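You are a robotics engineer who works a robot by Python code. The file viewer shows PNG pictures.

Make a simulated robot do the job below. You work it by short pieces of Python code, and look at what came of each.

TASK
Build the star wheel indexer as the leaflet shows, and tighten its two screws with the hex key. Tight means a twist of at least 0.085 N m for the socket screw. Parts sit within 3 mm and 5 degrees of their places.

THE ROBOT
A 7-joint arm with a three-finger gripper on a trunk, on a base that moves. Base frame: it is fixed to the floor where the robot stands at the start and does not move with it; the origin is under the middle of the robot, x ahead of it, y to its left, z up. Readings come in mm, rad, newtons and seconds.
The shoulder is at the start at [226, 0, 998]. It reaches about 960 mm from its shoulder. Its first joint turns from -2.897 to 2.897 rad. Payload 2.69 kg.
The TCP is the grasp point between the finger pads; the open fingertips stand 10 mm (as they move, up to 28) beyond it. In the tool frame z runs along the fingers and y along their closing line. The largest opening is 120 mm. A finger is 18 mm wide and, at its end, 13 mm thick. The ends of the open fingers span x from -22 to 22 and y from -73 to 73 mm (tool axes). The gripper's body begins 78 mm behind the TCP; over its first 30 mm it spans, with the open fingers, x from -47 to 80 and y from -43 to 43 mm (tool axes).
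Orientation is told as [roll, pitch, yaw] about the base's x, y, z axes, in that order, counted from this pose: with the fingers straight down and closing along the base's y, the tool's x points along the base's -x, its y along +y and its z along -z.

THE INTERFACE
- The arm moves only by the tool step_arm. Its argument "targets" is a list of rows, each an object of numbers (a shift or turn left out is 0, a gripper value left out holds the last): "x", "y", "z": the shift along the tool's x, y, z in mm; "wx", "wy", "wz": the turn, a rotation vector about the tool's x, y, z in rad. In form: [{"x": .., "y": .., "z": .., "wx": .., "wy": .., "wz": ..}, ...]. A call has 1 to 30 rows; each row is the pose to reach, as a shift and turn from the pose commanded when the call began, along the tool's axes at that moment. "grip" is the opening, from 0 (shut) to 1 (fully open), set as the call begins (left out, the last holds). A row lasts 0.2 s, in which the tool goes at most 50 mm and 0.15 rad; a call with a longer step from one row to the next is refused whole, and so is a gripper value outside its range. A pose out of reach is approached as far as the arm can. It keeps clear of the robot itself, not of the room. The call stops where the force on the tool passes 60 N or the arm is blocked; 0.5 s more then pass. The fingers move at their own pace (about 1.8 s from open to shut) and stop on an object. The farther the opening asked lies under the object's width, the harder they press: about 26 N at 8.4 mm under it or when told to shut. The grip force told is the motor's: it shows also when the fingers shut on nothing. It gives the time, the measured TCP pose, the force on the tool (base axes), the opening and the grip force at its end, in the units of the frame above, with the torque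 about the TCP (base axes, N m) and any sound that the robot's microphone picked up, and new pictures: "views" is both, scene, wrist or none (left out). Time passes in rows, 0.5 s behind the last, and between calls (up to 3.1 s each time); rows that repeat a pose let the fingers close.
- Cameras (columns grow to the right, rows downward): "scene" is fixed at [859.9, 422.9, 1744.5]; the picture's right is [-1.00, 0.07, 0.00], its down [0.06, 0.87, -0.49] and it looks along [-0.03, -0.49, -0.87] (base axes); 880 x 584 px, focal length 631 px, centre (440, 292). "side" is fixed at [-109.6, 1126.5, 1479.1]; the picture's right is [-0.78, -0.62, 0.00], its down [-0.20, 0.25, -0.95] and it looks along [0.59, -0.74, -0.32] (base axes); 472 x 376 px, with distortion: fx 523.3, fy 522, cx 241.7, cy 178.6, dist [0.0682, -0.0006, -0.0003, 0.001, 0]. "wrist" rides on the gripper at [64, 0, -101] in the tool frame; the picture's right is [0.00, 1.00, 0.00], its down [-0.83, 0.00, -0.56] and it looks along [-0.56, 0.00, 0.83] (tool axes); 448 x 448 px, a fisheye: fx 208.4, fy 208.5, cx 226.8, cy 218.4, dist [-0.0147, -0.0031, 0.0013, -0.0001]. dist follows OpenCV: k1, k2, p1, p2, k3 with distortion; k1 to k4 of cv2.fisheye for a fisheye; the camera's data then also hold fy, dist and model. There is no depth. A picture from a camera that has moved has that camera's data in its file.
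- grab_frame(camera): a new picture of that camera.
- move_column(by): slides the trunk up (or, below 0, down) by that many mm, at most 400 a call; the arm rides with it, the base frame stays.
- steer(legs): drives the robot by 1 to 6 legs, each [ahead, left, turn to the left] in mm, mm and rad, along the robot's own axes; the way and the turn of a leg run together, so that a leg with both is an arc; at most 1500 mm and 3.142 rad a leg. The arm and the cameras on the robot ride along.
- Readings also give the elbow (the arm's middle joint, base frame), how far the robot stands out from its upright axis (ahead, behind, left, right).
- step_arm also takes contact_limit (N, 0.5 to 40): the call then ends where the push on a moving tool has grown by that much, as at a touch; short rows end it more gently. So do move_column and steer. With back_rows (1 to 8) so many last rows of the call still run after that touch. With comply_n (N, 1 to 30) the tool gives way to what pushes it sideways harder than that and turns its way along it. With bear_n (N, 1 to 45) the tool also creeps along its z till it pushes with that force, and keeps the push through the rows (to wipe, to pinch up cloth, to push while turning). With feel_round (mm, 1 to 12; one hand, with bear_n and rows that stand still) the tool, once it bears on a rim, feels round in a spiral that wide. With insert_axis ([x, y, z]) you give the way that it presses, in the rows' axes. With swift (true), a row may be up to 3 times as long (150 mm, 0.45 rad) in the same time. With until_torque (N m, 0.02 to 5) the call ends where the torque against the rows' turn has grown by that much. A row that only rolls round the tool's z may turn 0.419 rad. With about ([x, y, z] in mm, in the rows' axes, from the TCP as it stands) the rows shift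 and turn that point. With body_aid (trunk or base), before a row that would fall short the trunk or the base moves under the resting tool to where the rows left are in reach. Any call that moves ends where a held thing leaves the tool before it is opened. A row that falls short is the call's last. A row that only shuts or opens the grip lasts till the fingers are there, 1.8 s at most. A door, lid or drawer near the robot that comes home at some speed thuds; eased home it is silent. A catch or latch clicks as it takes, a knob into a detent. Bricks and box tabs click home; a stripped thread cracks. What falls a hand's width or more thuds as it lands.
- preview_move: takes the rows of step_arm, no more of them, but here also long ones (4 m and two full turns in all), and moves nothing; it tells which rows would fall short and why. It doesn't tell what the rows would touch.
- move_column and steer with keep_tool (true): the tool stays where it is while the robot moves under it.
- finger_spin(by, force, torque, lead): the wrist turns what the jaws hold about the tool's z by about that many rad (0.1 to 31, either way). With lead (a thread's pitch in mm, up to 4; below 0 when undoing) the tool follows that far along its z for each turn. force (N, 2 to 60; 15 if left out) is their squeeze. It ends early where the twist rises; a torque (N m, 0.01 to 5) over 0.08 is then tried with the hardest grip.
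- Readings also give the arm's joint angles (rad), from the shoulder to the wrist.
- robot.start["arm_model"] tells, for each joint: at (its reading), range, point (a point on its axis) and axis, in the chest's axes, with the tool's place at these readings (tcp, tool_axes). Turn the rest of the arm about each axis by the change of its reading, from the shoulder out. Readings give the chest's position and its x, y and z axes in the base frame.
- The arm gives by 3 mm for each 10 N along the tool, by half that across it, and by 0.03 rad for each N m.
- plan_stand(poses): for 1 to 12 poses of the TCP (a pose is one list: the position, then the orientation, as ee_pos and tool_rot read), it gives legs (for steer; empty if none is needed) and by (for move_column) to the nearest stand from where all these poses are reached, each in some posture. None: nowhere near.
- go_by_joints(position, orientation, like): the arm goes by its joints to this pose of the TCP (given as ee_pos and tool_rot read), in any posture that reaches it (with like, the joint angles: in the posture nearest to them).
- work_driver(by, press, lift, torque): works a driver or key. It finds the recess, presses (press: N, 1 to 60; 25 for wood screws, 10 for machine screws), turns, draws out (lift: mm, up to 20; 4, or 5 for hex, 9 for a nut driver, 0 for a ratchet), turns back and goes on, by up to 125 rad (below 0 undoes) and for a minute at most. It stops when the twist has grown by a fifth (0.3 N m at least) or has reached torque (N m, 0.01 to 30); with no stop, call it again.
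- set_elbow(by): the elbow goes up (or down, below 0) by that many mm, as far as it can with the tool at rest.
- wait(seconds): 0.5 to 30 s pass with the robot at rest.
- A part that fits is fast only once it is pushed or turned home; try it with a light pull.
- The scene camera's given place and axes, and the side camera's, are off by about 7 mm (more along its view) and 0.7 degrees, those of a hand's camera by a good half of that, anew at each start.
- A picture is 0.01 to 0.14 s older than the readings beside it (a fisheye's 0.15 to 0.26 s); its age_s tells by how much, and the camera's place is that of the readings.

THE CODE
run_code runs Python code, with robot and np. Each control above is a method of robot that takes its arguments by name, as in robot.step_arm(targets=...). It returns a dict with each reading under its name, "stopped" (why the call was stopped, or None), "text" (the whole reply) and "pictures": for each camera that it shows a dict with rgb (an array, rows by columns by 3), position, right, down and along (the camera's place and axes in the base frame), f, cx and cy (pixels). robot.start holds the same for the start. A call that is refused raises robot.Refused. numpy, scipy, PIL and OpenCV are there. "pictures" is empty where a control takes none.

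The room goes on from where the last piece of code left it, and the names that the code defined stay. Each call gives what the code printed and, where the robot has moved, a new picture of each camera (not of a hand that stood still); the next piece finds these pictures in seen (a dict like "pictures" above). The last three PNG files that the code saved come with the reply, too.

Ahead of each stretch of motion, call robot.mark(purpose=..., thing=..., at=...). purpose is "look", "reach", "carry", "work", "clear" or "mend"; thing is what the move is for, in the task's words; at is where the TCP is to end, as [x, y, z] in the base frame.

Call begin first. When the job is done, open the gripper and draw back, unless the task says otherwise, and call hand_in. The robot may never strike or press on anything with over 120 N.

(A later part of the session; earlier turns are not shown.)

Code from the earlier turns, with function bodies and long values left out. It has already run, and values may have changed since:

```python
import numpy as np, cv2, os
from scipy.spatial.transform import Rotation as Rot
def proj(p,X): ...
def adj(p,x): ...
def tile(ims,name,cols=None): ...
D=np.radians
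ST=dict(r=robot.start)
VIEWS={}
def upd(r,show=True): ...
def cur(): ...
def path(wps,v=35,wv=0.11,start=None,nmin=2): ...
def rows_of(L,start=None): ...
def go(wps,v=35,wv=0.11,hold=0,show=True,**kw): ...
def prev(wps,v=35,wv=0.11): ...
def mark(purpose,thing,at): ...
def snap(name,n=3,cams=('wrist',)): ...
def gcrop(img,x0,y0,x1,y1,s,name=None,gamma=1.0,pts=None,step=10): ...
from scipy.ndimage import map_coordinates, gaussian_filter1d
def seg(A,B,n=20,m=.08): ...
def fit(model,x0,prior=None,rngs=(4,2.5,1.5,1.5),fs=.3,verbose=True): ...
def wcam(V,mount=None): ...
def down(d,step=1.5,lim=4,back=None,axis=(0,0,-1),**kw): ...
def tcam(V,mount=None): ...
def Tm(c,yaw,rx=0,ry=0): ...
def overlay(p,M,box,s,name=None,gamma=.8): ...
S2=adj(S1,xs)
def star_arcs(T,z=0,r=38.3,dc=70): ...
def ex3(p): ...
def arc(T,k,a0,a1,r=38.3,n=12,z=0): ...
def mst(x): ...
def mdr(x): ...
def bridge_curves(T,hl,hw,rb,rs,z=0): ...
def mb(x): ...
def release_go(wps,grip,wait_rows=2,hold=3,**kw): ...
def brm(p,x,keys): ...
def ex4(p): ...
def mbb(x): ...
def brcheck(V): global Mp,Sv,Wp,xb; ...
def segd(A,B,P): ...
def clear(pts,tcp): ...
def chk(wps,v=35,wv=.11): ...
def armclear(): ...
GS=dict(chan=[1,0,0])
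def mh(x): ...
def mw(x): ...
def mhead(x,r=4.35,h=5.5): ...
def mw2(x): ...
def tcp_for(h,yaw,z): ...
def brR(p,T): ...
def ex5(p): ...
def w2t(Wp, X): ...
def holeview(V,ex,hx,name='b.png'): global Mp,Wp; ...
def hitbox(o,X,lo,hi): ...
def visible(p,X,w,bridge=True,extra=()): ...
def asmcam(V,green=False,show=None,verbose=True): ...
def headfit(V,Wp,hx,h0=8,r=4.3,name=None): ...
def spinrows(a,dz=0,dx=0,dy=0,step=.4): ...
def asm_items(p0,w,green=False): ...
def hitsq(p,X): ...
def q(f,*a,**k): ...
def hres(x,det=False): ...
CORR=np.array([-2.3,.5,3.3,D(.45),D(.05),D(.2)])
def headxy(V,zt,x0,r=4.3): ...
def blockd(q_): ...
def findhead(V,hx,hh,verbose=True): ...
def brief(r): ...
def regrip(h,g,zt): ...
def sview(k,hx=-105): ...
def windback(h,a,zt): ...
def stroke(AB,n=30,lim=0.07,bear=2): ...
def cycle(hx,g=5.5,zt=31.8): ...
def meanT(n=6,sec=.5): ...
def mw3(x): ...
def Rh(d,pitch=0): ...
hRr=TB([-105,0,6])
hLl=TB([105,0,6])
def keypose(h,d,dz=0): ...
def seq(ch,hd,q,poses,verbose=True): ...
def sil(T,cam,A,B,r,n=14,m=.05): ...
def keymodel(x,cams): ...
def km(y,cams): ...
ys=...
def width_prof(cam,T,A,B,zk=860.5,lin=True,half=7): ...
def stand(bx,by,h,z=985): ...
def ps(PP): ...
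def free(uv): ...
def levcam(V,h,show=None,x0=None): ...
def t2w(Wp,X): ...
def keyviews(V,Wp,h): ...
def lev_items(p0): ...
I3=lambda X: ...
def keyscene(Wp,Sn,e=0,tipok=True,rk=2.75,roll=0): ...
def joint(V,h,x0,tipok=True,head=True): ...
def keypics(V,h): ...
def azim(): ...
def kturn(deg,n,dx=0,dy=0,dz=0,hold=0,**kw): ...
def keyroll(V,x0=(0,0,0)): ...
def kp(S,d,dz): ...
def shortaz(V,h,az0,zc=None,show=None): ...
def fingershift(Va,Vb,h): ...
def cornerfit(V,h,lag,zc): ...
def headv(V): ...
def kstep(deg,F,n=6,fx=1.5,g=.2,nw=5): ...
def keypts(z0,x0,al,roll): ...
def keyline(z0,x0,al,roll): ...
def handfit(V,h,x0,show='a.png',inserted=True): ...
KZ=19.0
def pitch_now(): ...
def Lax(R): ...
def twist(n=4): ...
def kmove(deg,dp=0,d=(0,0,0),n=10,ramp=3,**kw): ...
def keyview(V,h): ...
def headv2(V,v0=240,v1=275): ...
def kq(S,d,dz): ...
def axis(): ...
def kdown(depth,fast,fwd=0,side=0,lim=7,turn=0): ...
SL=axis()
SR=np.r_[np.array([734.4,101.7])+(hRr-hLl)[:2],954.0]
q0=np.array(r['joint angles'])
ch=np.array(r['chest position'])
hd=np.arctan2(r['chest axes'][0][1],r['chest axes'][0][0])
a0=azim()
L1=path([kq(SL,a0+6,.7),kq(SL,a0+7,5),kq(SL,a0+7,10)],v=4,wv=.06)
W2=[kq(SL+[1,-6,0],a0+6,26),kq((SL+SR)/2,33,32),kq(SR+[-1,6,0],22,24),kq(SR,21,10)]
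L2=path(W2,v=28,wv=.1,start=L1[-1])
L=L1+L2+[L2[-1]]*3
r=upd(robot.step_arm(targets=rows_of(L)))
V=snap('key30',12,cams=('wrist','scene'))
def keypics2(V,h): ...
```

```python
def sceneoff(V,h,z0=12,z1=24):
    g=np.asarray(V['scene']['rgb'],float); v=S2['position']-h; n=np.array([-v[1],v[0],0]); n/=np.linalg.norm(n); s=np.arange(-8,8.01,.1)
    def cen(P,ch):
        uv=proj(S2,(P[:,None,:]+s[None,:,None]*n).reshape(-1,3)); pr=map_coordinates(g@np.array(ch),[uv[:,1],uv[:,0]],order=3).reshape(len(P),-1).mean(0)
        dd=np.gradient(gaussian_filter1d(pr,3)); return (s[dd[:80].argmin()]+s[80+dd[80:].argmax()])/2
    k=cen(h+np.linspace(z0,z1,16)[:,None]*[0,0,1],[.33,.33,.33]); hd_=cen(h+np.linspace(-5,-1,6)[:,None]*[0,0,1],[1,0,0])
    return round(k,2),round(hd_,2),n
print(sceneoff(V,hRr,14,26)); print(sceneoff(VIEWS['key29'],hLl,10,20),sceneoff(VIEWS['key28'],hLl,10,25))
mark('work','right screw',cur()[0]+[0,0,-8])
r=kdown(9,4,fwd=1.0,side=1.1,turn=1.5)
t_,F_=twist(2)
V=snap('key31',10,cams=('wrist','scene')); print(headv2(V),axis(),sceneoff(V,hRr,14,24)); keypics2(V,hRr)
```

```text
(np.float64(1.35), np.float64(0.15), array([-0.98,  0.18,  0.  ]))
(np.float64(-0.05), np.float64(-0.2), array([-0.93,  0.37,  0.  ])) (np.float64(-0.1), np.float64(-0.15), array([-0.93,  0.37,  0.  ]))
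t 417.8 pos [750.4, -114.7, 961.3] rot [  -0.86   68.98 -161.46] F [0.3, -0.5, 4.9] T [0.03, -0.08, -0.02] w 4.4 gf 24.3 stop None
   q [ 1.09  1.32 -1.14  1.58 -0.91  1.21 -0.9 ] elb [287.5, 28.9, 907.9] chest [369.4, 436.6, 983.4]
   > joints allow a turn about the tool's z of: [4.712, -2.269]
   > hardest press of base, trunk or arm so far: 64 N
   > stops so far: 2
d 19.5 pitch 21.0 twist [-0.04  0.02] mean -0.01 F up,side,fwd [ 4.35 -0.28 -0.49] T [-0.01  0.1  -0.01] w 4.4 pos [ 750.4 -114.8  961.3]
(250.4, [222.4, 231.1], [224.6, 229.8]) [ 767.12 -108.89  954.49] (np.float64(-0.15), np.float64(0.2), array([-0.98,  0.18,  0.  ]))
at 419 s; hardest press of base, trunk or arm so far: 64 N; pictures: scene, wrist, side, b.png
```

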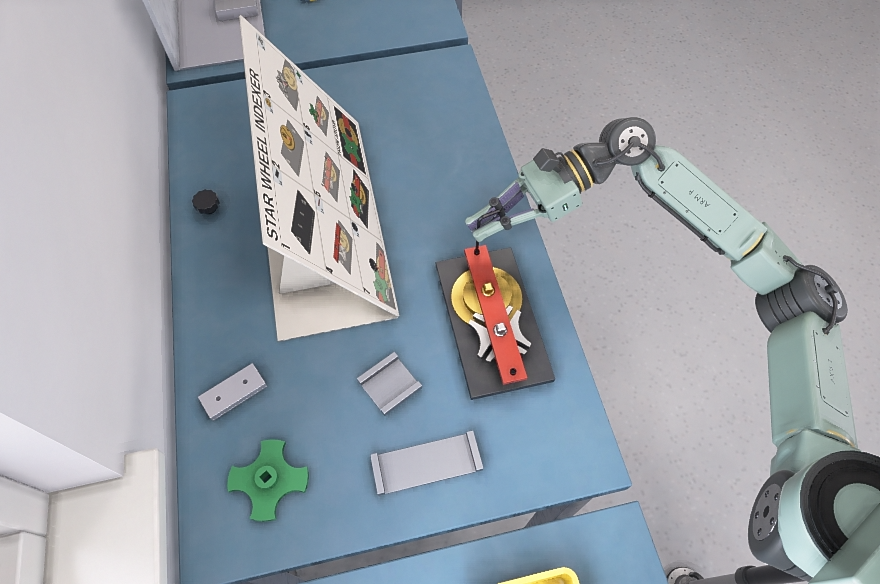

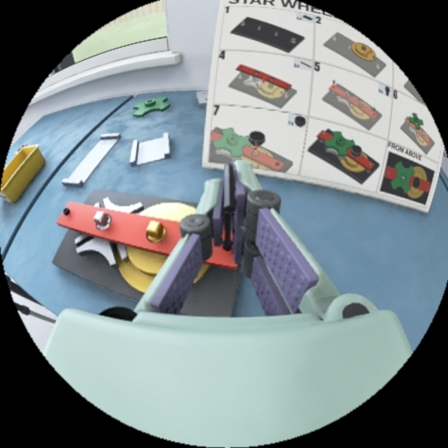

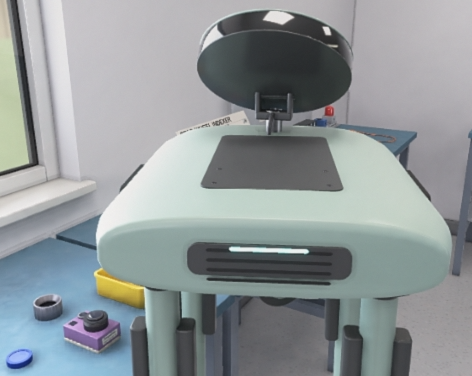

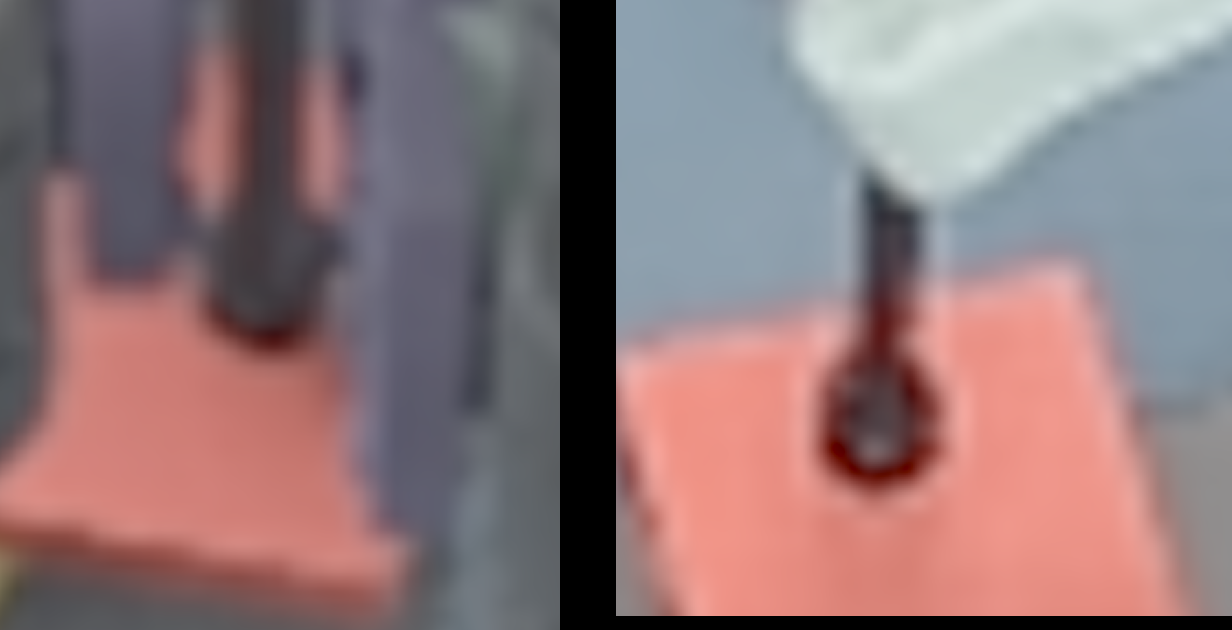

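```python
r=kmove(26,0,(0,.3,0),n=14,ramp=10,until_torque=.15,contact_limit=8)
t_,F_=twist(1)
if not r['stopped']:
    r=kmove(24,0,(np.clip((F_[0]-4)*.15,-.6,.6),.2*F_[1]+.5,.2*F_[2]),n=14,ramp=8,until_torque=.15,contact_limit=8)
    t_,F_=twist(4)
V=snap('key32',10,cams=('wrist','scene')); print(headv2(V),axis()); keyview(V,hRr)
```

```text
t 422.0 q [ 1.32  1.45 -1.32  1.99 -1.28  0.67 -0.32] blk 106.7 [] None
d -7.1 pitch 21.2 twist [-0.] mean -0.004 F up,side,fwd [ 4.2   2.61 -0.79] T [-0.05  0.03 -0.15] w 4.4 pos [ 749.1 -105.8  962.2]
t 425.6 q [ 1.33  1.53 -1.39  2.26 -2.22  0.72  0.77] blk 99.8 [] None
d -30.9 pitch 21.1 twist [0.06 0.03 0.01 0.02] mean 0.026 F up,side,fwd [4.72 1.76 0.17] T [-0.01  0.12 -0.14] w 4.4 pos [750.8 -99.4 961. ]
(250.05, [222.5, 231.3], [224.75, 221.75]) [ 766.01 -108.51  954.17]
at 428 s; hardest press of base, trunk or arm so far: 64 N; pictures: scene, wrist, side, a.png
```

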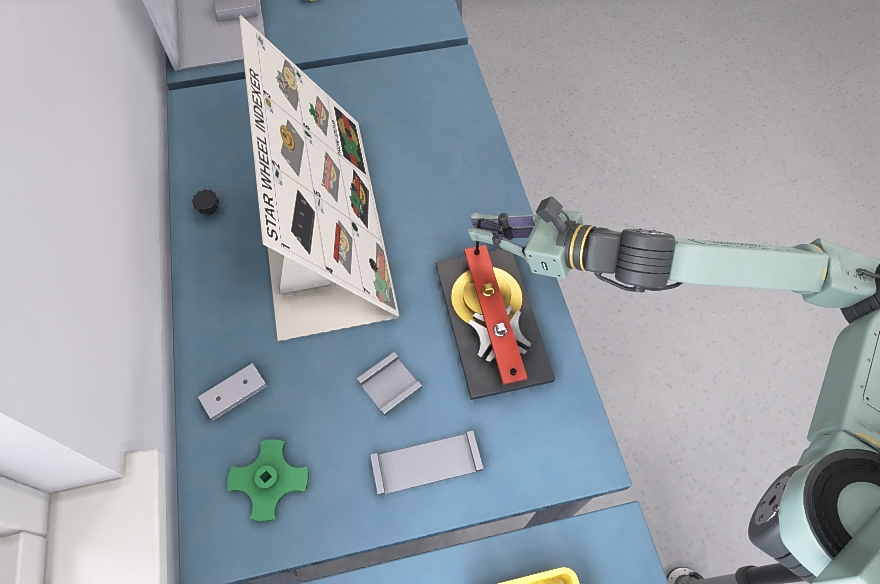

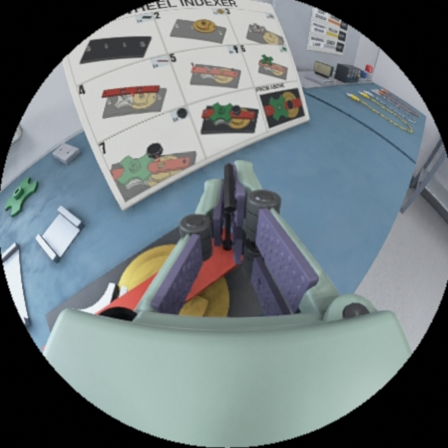

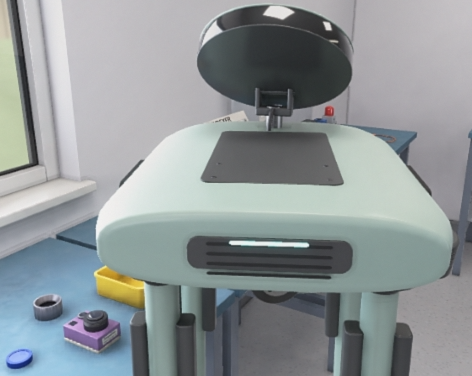

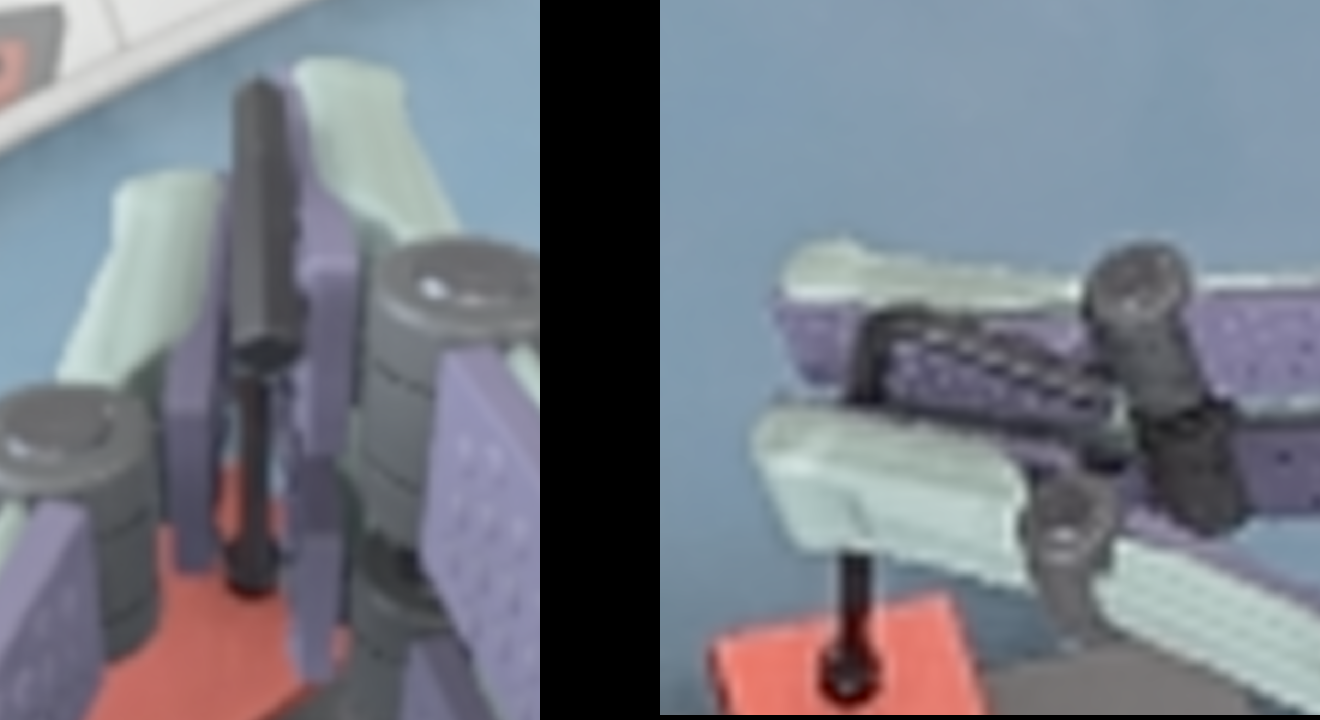

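```python
S_=axis(); a0=azim(); S9=np.array([766.8,-108.3,S_[2]])
mark('work','right screw',kq(S9,36,8)[0])
W=[kq(S_,a0+4,.8),kq(S_,a0+6,7),kq(S_,a0+14,11),kq((S_+S9)/2,5,11.5),kq(S9,28,10.5),kq(S9,36,8.5)]
r=go(W,v=5,wv=.1,hold=3)
V=snap('key33',12,cams=('wrist','scene')); so=sceneoff(V,hRr,14,26); hv=headv2(V); print(hv,axis(),so); keypics2(V,hRr)
def solve(hv,so,d):
    ds=-((hv[1][0]+hv[1][1])/2-226.85)*.93; d=D(d); f=np.array([np.cos(d),np.sin(d),0]); s=np.array([np.sin(d),-np.cos(d),0])
    dr=((so[0]-so[1]+.1)-ds*(s@so[2]))/(f@so[2]); dh=((hv[0]-250.05)*.93-.875*dr)/.485; return ds,dr,dh
print('side,fwd,height',solve(hv,so,azim()))
```

```text
t 431.3 pos [753.8, -119.1, 967.6] rot [  -2.01   69.5  -145.82] F [-0.3, 0.0, 0.2] T [-0.01, 0.06, -0.01] w 4.4 gf 24.5 stop None
   q [ 0.92  1.38 -1.12  1.25 -0.74  1.52 -1.16] elb [346.6, 4.4, 935.9] chest [370.9, 435.8, 990.4]
   > mean force: [0.19, 0.0, 0.1]
   > joints allow a turn about the tool's z of: [4.887, -1.92]
   > hardest press of base, trunk or arm so far: 64 N
   > stops so far: 2
(253.55, [220.8, 230.15], [224.6, 229.85]) [ 768.14 -108.56  960.95] (np.float64(-1.6), np.float64(0.15), array([-0.98,  0.18,  0.  ]))
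side,fwd,height (1.2787499999999736, np.float64(1.0493476845475707), np.float64(4.8181871670533525))
at 431 s; hardest press of base, trunk or arm so far: 64 N; pictures: scene, wrist, side, b.png
```

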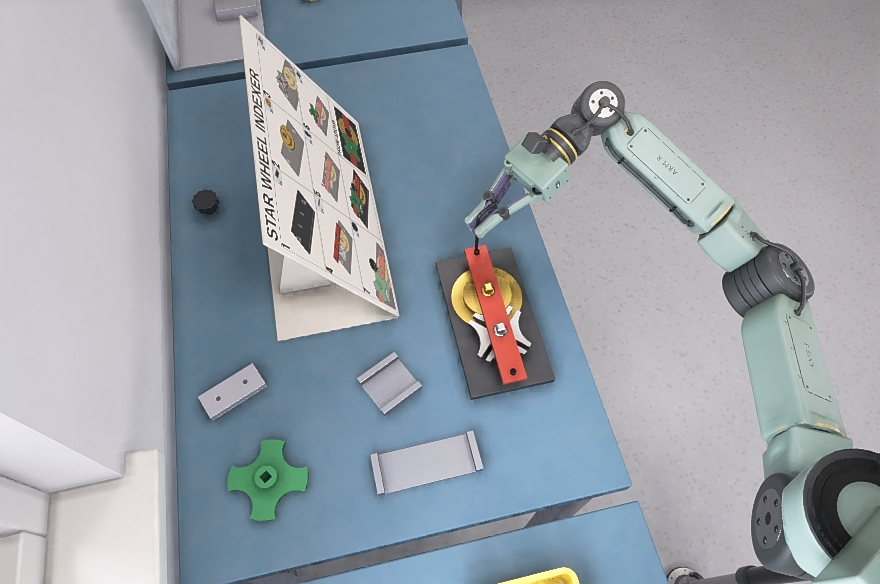

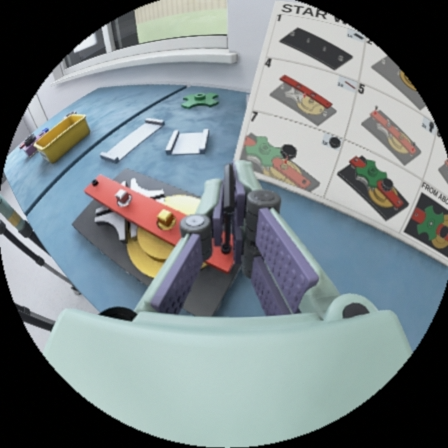

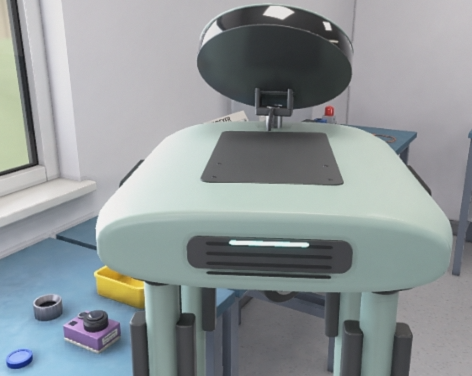

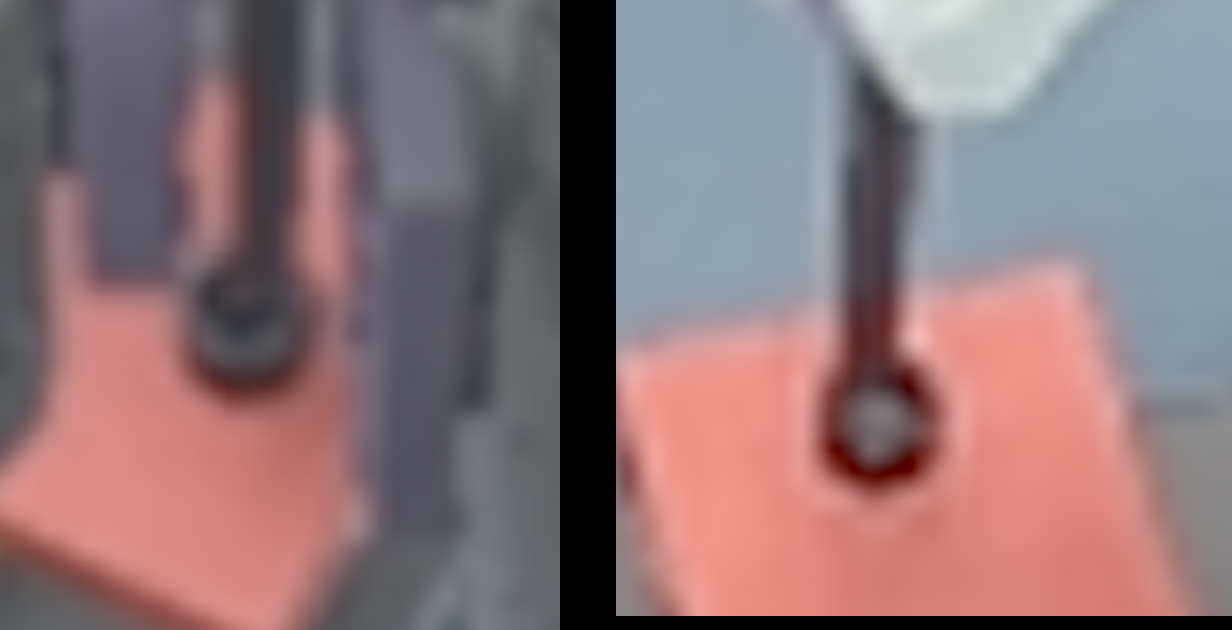

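```python
r=kdown(8.6,2,fwd=-.5,side=-1.4,turn=1.5)
t_,F_=twist(1)
V=snap('key34',10,cams=('wrist','scene')); so=sceneoff(V,hRr,14,24); hv=headv2(V); print(hv,axis(),so,solve(hv,so,azim())); keypics2(V,hRr)
```

```text
t 433.8 pos [752.2, -116.8, 961.2] rot [  -1.83   69.61 -147.14] F [1.7, -0.6, 3.6] T [0.07, -0.13, 0.0] w 4.4 gf 24.1 stop None
   q [ 0.94  1.36 -1.13  1.3  -0.76  1.48 -1.15] elb [334.7, 9.0, 931.1] chest [370.7, 436.1, 990.5]
   > joints allow a turn about the tool's z of: [4.887, -1.92]
   > hardest press of base, trunk or arm so far: 64 N
   > stops so far: 2
d 34.7 pitch 20.4 twist [-0.] mean -0.002 F up,side,fwd [4.9  1.58 0.01] T [-0.03  0.13 -0.09] w 4.4 pos [ 752.2 -116.8  961.1]
(250.4, [222.4, 231.1], [232.05, 229.85]) [ 766.84 -106.66  954.47] (np.float64(-0.05), np.float64(0.15), array([-0.98,  0.18,  0.  ])) (0.09299999999999471, np.float64(0.048459910824598905), np.float64(0.583706346450455))
at 434 s; hardest press of base, trunk or arm so far: 64 N; pictures: scene, wrist, side, b.png
```

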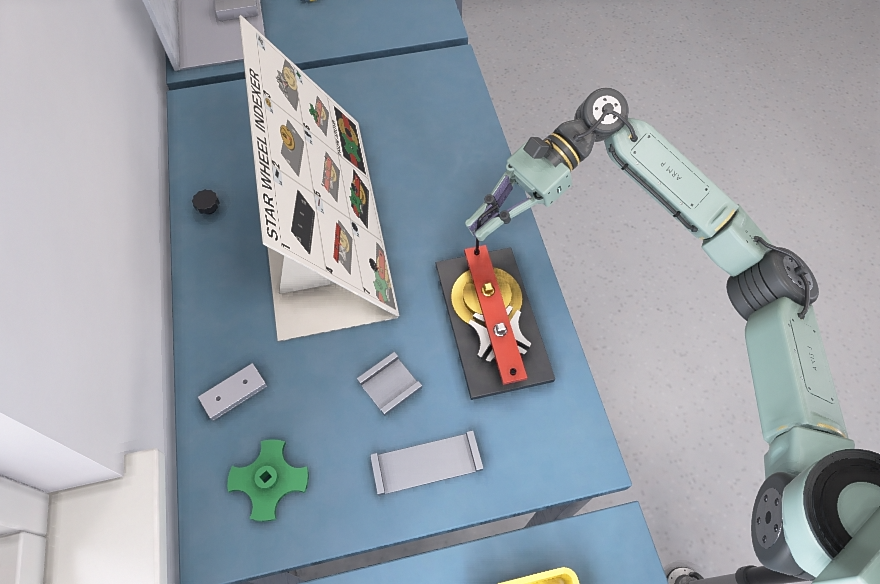

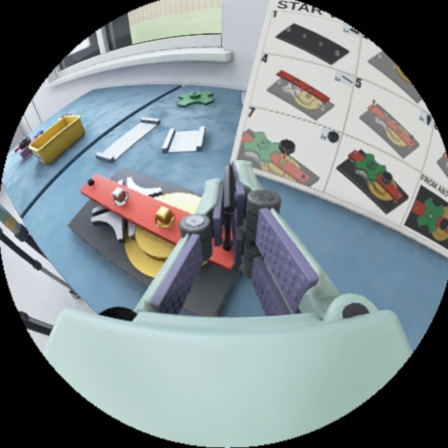

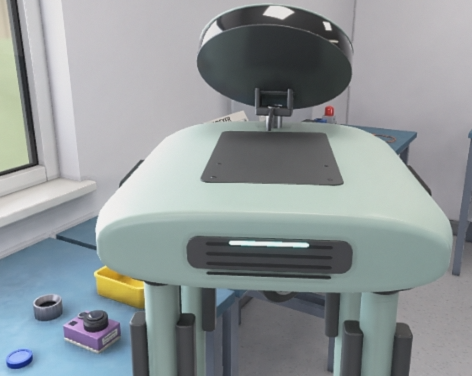

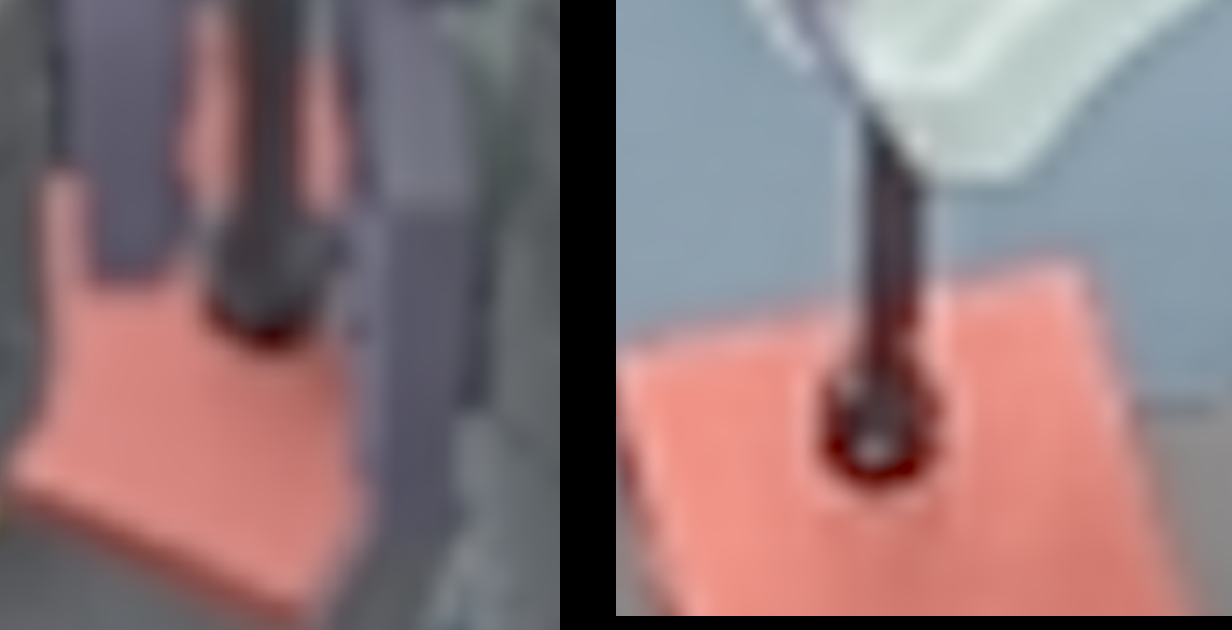

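```python
r=kmove(35,0,(0,1.2,0),n=18,ramp=12,until_torque=.17,contact_limit=8)
t_,F_=twist(2)
if not r['stopped'] and t_<.12:
    r=kmove(31,0,(np.clip((F_[0]-4.5)*.15,-.6,.6),.2*F_[1]+.9,.2*F_[2]),n=18,ramp=12,until_torque=.17,contact_limit=8)
    t_,F_=twist(6)
V=snap('key35',10,cams=('wrist','scene')); print(headv2(V),axis()); keyview(V,hRr)
```

```text
t 438.6 q [ 1.29  1.39 -1.3   1.9  -1.12  0.78 -0.54] blk 112.6 [] None
d -0.3 pitch 20.9 twist [0.03 0.04] mean 0.034 F up,side,fwd [ 3.6   1.35 -0.19] T [ 0.01  0.08 -0.14] w 4.9 pos [ 747.9 -108.5  961.5]
t 446.3 q [ 1.34  1.58 -1.42  2.26 -2.23  0.68  0.84] blk 95.3 [] None
d -30.8 pitch 20.9 twist [0.17 0.17 0.14 0.13 0.14 0.16] mean 0.152 F up,side,fwd [ 5.9   1.13 -1.4 ] T [ 0.13  0.06 -0.09] w 4.9 pos [ 751.6 -101.3  963.8]
(250.4, [222.55, 231.55], [224.85, 221.8]) [ 766.85 -110.39  957.02]
at 449 s; hardest press of base, trunk or arm so far: 64 N; pictures: scene, wrist, side, a.png
```

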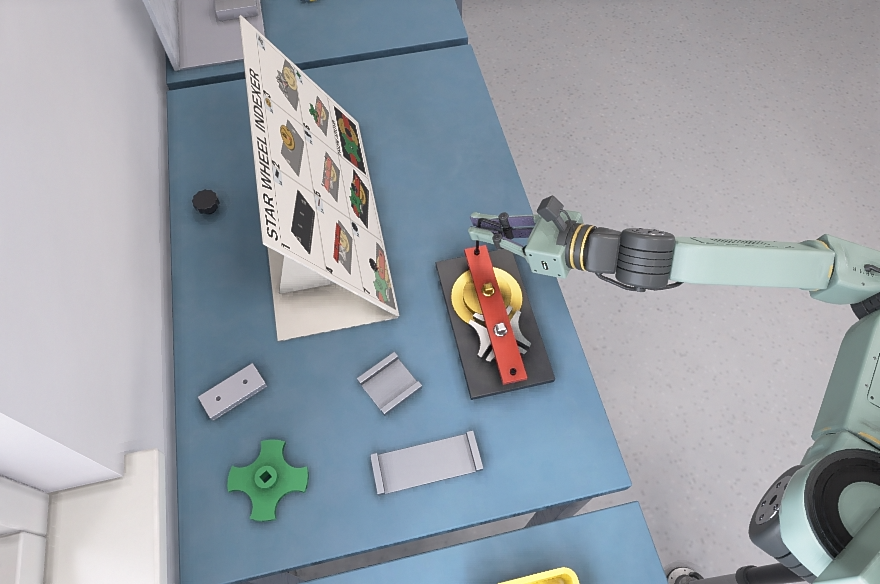

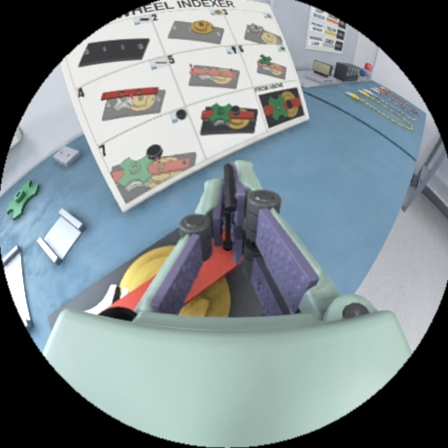

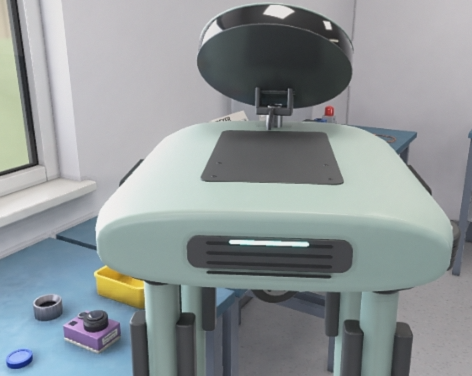

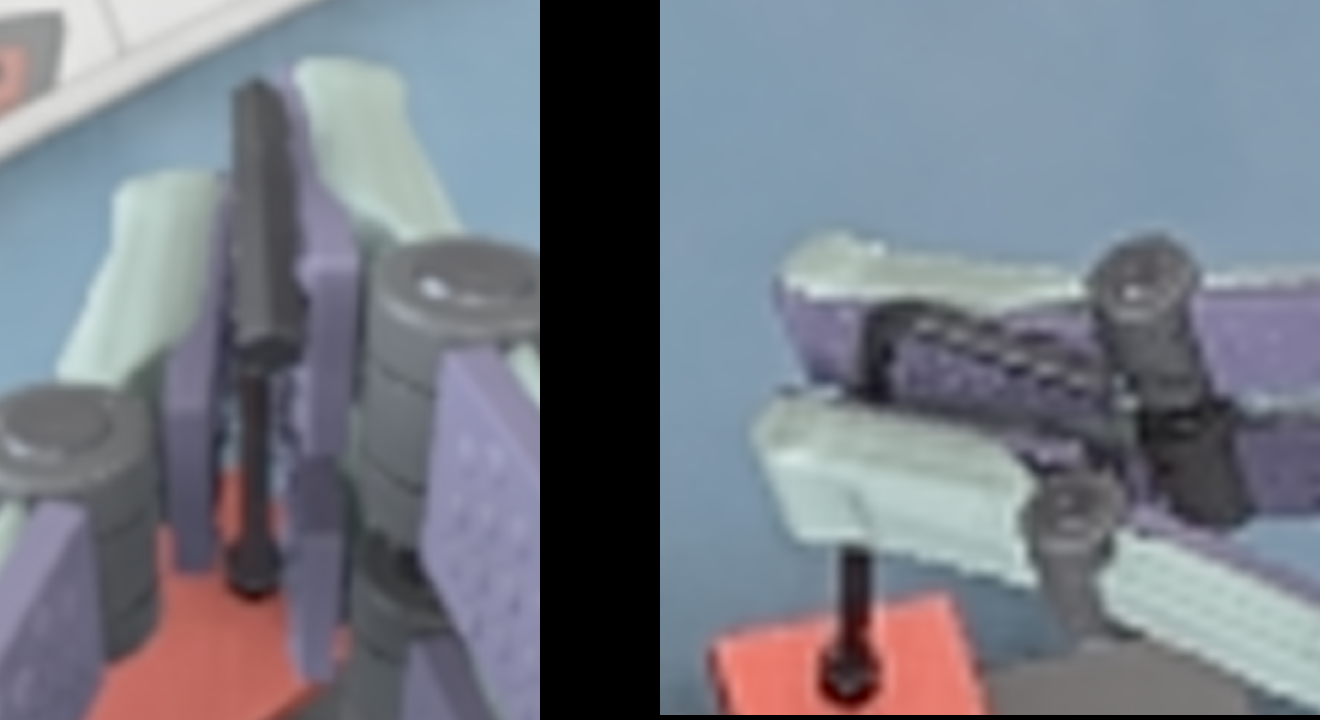

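```python
ec=np.array([np.cos(D(124.1)),np.sin(D(124.1)),0]); ey=np.array([np.cos(D(34.1)),np.sin(D(34.1)),0])
Rrest=Rot.from_rotvec(-D(15)*ec).as_matrix()@Rh(124.1,-110.5)
Grest=np.array([928.7,103.5,862.7])+3*ey
gq=lambda G,R:(np.array(G,float)-KZ*R[:,2],R)
S_=axis(); a0=azim()
W1=[kq(S_,a0+6,.7),kq(S_,a0+7,5),kq(S_,a0+7,10)]
W2=[kq(S_+[0,5,0],a0+10,28),gq([778,-60,1000],Rh(10,-33)),gq([820,25,1000],Rh(60,-60)),gq([885,90,965],Rot.from_rotvec(-D(8)*ec).as_matrix()@Rh(108,-95)),gq(Grest+[-3,2,62],Rrest),gq(Grest+[0,0,42],Rrest)]
chk(W1+W2,v=35,wv=.13); prev(W1+W2,v=40,wv=.14)
```

```text
[ 751. -103.  975.] 0.0 [ 1.38  1.65 -1.42  2.18 -1.93  0.51  0.55] [ 200.   74. 1028.] [616. 402. 195.]
[ 752.  -88. 1002.] 0.0 [ 1.31  1.52 -1.24  2.06 -1.43  0.75 -0.04] [217.  60. 986.] [615. 430. 205.]
[ 758.  -72. 1009.] 0.0 [ 1.2   1.49 -1.15  1.91 -1.19  1.   -0.35] [249.  39. 977.] [607. 436. 201.]
[ 767.  -54. 1012.] 0.0 [ 1.09  1.52 -1.11  1.77 -1.06  1.21 -0.56] [285.  22. 990.] [594. 426. 194.]
[ 778.  -33. 1014.] 0.0 [ 0.97  1.58 -1.1   1.66 -1.    1.39 -0.72] [ 324.    8. 1013.] [575. 404. 182.]
[ 793.  -12. 1016.] 0.0 [ 0.85  1.65 -1.12  1.55 -0.96  1.55 -0.86] [ 370.    0. 1037.] [550. 370. 169.]
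[ 809.    9. 1016.] 0.0 [ 0.71  1.72 -1.15  1.44 -0.95  1.71 -1.  ] [ 420.   -1. 1060.] [517. 328. 157.]
[ 825.   29. 1015.] 0.0 [ 0.62  1.77 -1.17  1.43 -1.    1.78 -1.14] [ 453.    4. 1077.] [496. 295. 148.]
[ 841.   50. 1009.] 0.0 [ 0.56  1.8  -1.18  1.48 -1.09  1.78 -1.29] [ 473.    9. 1087.] [483. 269. 139.]
[ 858.   69. 1000.] 0.0 [ 0.51  1.82 -1.21  1.54 -1.18  1.77 -1.42] [ 491.   14. 1095.] [472. 250. 133.]
[878.  87. 987.] 0.0 [ 0.45  1.84 -1.24  1.61 -1.29  1.74 -1.56] [ 509.   20. 1101.] [459. 240. 128.]
[903. 103. 968.] 0.0 [ 0.45  1.82 -1.25  1.75 -1.44  1.61 -1.62] [ 509.   17. 1093.] [455. 251. 126.]
[922. 110. 936.] 0.0 [ 0.48  1.77 -1.3   1.89 -1.62  1.47 -1.64] [ 502.   10. 1073.] [451. 254. 125.]
25 every row is in reach
at 449 s; hardest press of base, trunk or arm so far: 64 N; pictures: scene, wrist, side
```

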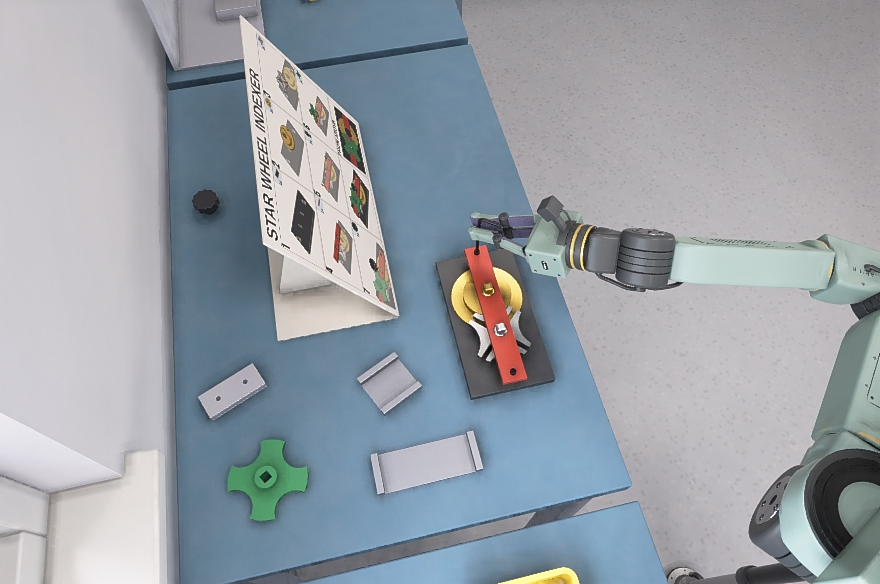

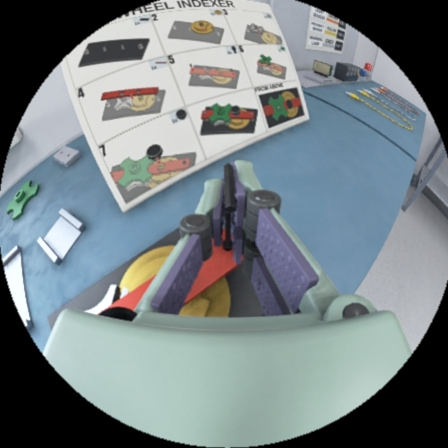

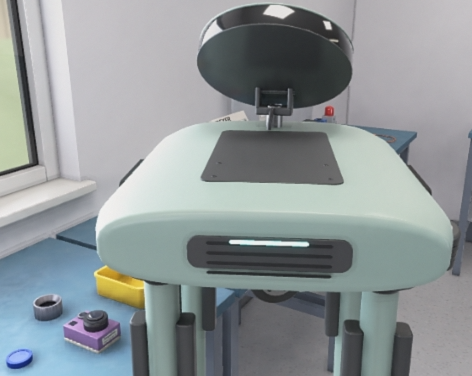

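```python
mark('carry','hex key',gq(Grest+[0,0,5],Rrest)[0])
L1=path(W1,v=4,wv=.06); L2=path(W2,v=35,wv=.13,start=L1[-1]); L=L1+L2+[L2[-1]]*3; print(len(L))
st=cur()
def run(L,**kw):
    st=cur()
    while L:
        n=30 if len(L)<=30 or len(L)>36 else len(L)-6
        part,L=L[:n],L[n:]; r=upd(robot.step_arm(targets=rows_of(part,st),**kw)); st=part[-1]
        if r['stopped']: break
    return r
if len(L)>30:
    r=run(L1); r=run(L2+[L2[-1]]*3) if not r['stopped'] else r
else: r=run(L)
V=snap('key36',12,cams=('wrist','scene'))
Tr=Tm([ys[0],ys[1],0],D(ys[2]))
def restitems(cam,vis=True):
    a0,a1,b0,b1,c0,c1=-5.5,3.8,54.3,64.3,-49.8,20.1; zr=858; it=[]
    for A,B,n in(([a0,c0,zr],[a0,c1,zr],30),([a1,c0,zr],[a1,c1,zr],30),([b0,c0,zr],[b0,c1,zr],30),([b1,c0,zr],[b1,c1,zr],30),([a0,c0,zr],[a1,c0,zr],4),([a0,c1,zr],[a1,c1,zr],4),([b0,c0,zr],[b1,c0,zr],4),([b0,c1,zr],[b1,c1,zr],4),([a1+3,c0,849.5],[b0-3,c0,849.5],16),([a1+3,c1,849.5],[b0-3,c1,849.5],16)):
        XX=Tr(seg(A,B,n,.06 if n>5 else .25))
        ok=visible(cam,XX[0],V['width']) if vis else np.ones(n,bool)
        if ok.sum()>1: it.append(((XX[0][ok],XX[1][ok]),GS))
    return it
Ww=wcam(V); x0=np.r_[V['R']@CORR[:3]+[-3.7,-3,0],V['R']@CORR[3:]]
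gcrop(V['wrist']['rgb'],130,100,310,280,6,'a.png',.8,pts=[(proj(adj(Ww,x0),XX[0]),(255,0,255)) for XX,o in restitems(adj(Ww,x0))])
```

```text
36
t 451.1 pos [751.8, -102.6, 970.1] rot [ -0.46  68.35 155.27] F [0.1, 0.0, -0.7] T [-0.02, 0.01, 0.05] w 4.8 gf 24.4 stop None
   q [ 1.38  1.7  -1.44  2.19 -1.96  0.48  0.62] elb [201.4, 76.7, 1041.7] chest [369.8, 436.8, 989.6]
   > joints allow a turn about the tool's z of: [2.967, -1.047]
   > hardest press of base, trunk or arm so far: 64 N
   > stops so far: 2
t 457.1 pos [924.3, 108.1, 922.2] rot [ 16.39 -19.94 -61.59] F [1.3, 0.2, -0.5] T [0.0, -0.02, -0.01] w 4.8 gf 24.0 stop None
   q [ 0.5   1.85 -1.39  1.9  -1.58  1.35 -1.63] elb [492.0, 13.2, 1095.0] chest [369.3, 436.8, 990.3]
   > mean force: [0.13, -0.16, -0.39]
   > joints allow a turn about the tool's z of: [4.538, -1.222]
   > hardest press of base, trunk or arm so far: 64 N
   > stops so far: 2
at 457 s; hardest press of base, trunk or arm so far: 64 N; pictures: scene, wrist, side, a.png
```

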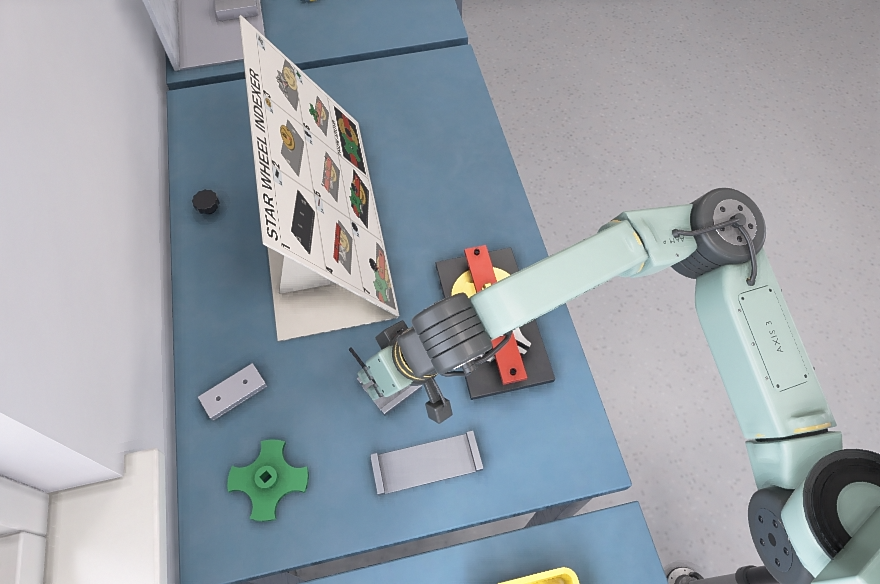

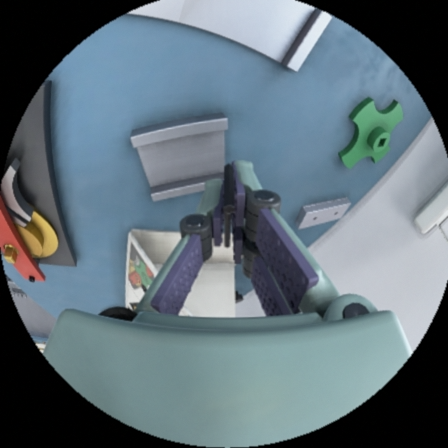

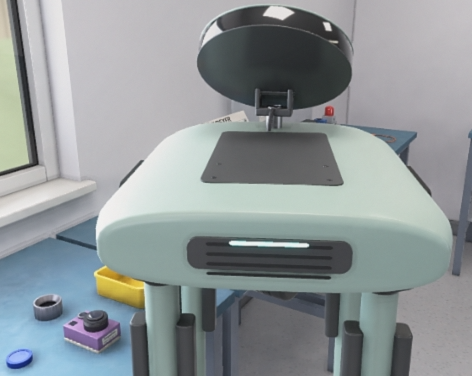

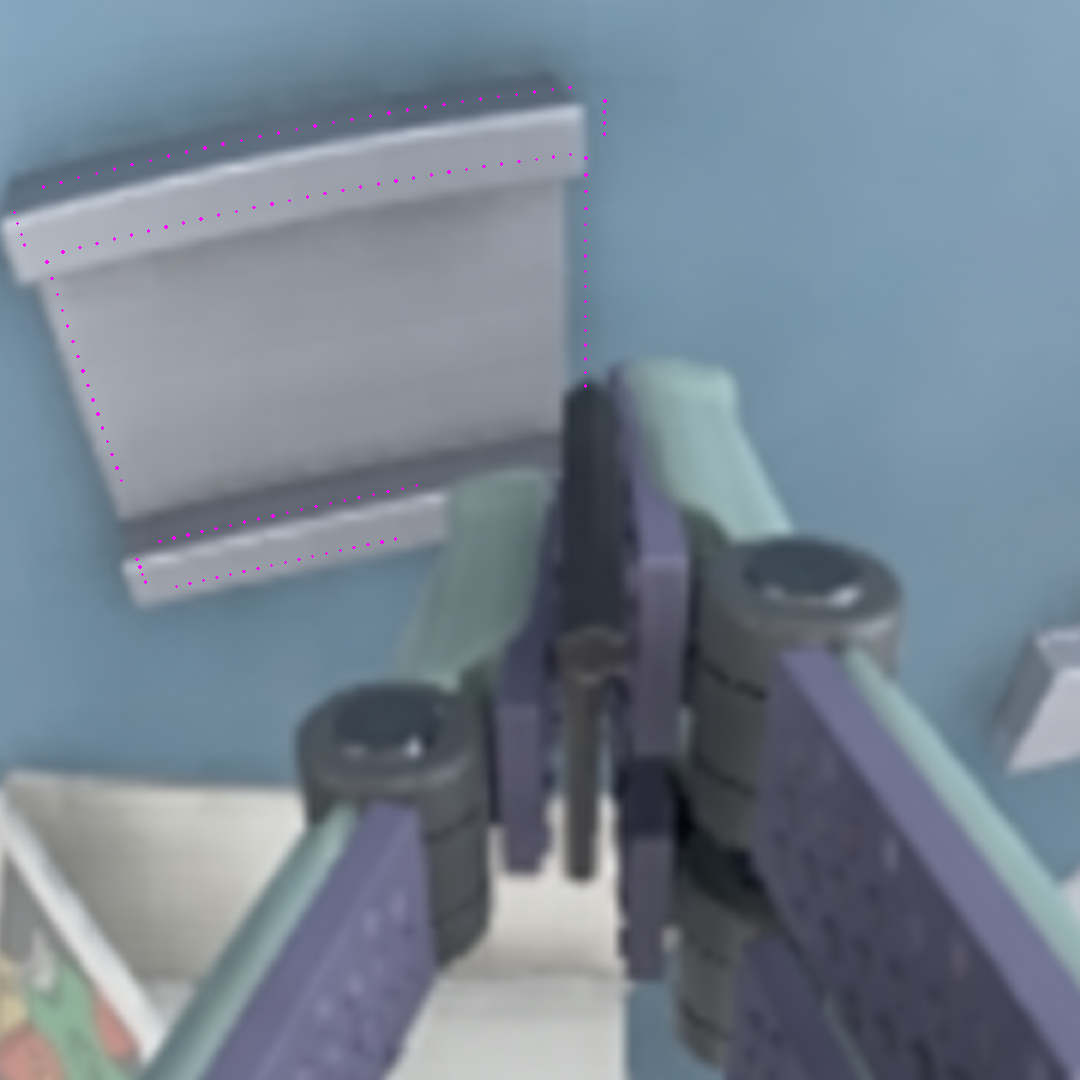

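```python
def restcam(V,x0):
    Ww=wcam(V); x=x0.copy()
    for rngs in((2.5,2),(1.5,1.2)):
        it=restitems(adj(Ww,x)); m=lambda x:[(adj(Ww,x),XX,o) for XX,o in it]
        x=fit(m,x,prior=lambda x:(x-x0)/[5,5,3,.004,.004,.004],rngs=rngs,verbose=False)
    overlay(V['wrist'],m(x),(120,100,300,280),5,'a.png'); print(x[:3],np.degrees(x[3:]),fit.sd[:3]); return adj(Ww,x)
x1=x0.copy(); x1[:3]+=2.2*ey+3.2*ec
Wp=restcam(V,x1)
A_,B_,C_,u_,w_=keypts(21.3,28,D(20.3),D(-90))
print('tip px',proj(tcam(V),A_),'end px',proj(tcam(V),C_))
loc=lambda X:(t2w(Wp,X)-Tr.c)@Tr.R
print('corner',loc(B_),'tip',loc(A_),'short end',loc(C_))
for nm,X in(('upper finger tip',[24.2,3.4,29.5]),('upper finger edge',[24.2,3.4,20]),('thumb',[11.2,-8.2,23])): print(nm,loc(np.array(X)))
```

```text
[-0.77 -1.36 -0.33] [ 0.13  0.4  -0.29] [0.5  0.32 0.36]
tip px [[227.04 242.96]] end px [[228.38 207.85]]
corner [  0.04   9.16 901.36] tip [ 93.04   8.4  901.48] short end [ -0.07   0.37 933.89]
upper finger tip [ 10.32  15.68 887.29]
upper finger edge [  7.    13.39 895.88]
thumb [ 20.14   1.64 894.51]
at 457 s; hardest press of base, trunk or arm so far: 64 N; pictures: a.png
```

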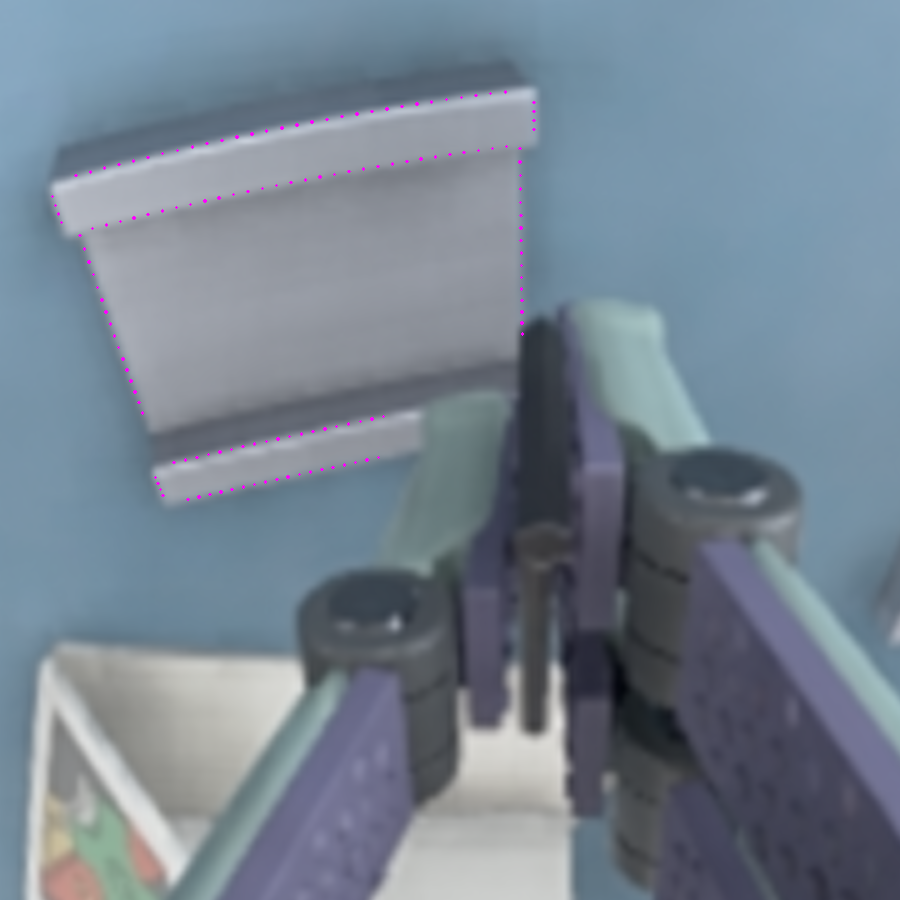

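```python
p,R=cur(); d=1.2*ec-6*ey
r=go([(p+d+[0,0,-26],R)],v=12)
r=down(10.5,step=2.1,lim=3)
V=snap('key37',4)
Wp=restcam(V,x1+[3,1,0,0,0,0]); loc=lambda X:(t2w(Wp,X)-Tr.c)@Tr.R; print('corner',loc(B_),'tip',loc(A_))
```

```text
t 458.4 pos [917.5, 104.5, 894.2] rot [ 16.16 -19.94 -61.54] F [-0.1, -0.2, 0.0] T [0.01, 0.03, 0.04] w 4.8 gf 23.4 stop None
   q [ 0.53  1.82 -1.43  1.94 -1.62  1.31 -1.61] elb [488.8, 10.1, 1085.0] chest [369.4, 436.7, 990.3]
   > joints allow a turn about the tool's z of: [4.712, -1.396]
   > hardest press of base, trunk or arm so far: 64 N
   > stops so far: 2
t 459.8 pos [919.0, 106.1, 884.8] rot [ 16.21 -20.   -61.54] F [0.7, 0.2, -0.8] T [0.01, -0.01, 0.0] w 4.8 gf 24.0 stop None
   q [ 0.52  1.81 -1.45  1.95 -1.64  1.3  -1.6 ] elb [488.3, 9.1, 1077.6] chest [369.3, 436.7, 990.3]
   > joints allow a turn about the tool's z of: [4.712, -1.396]
   > hardest press of base, trunk or arm so far: 64 N
   > stops so far: 2
[ 2.77 -3.01 -3.92] [-0.02  0.32 -0.52] [0.59 0.36 0.78]
corner [  2.44   5.28 860.54] tip [ 95.43   4.15 861.  ]
at 460 s; hardest press of base, trunk or arm so far: 64 N; pictures: scene, wrist, side, a.png
```

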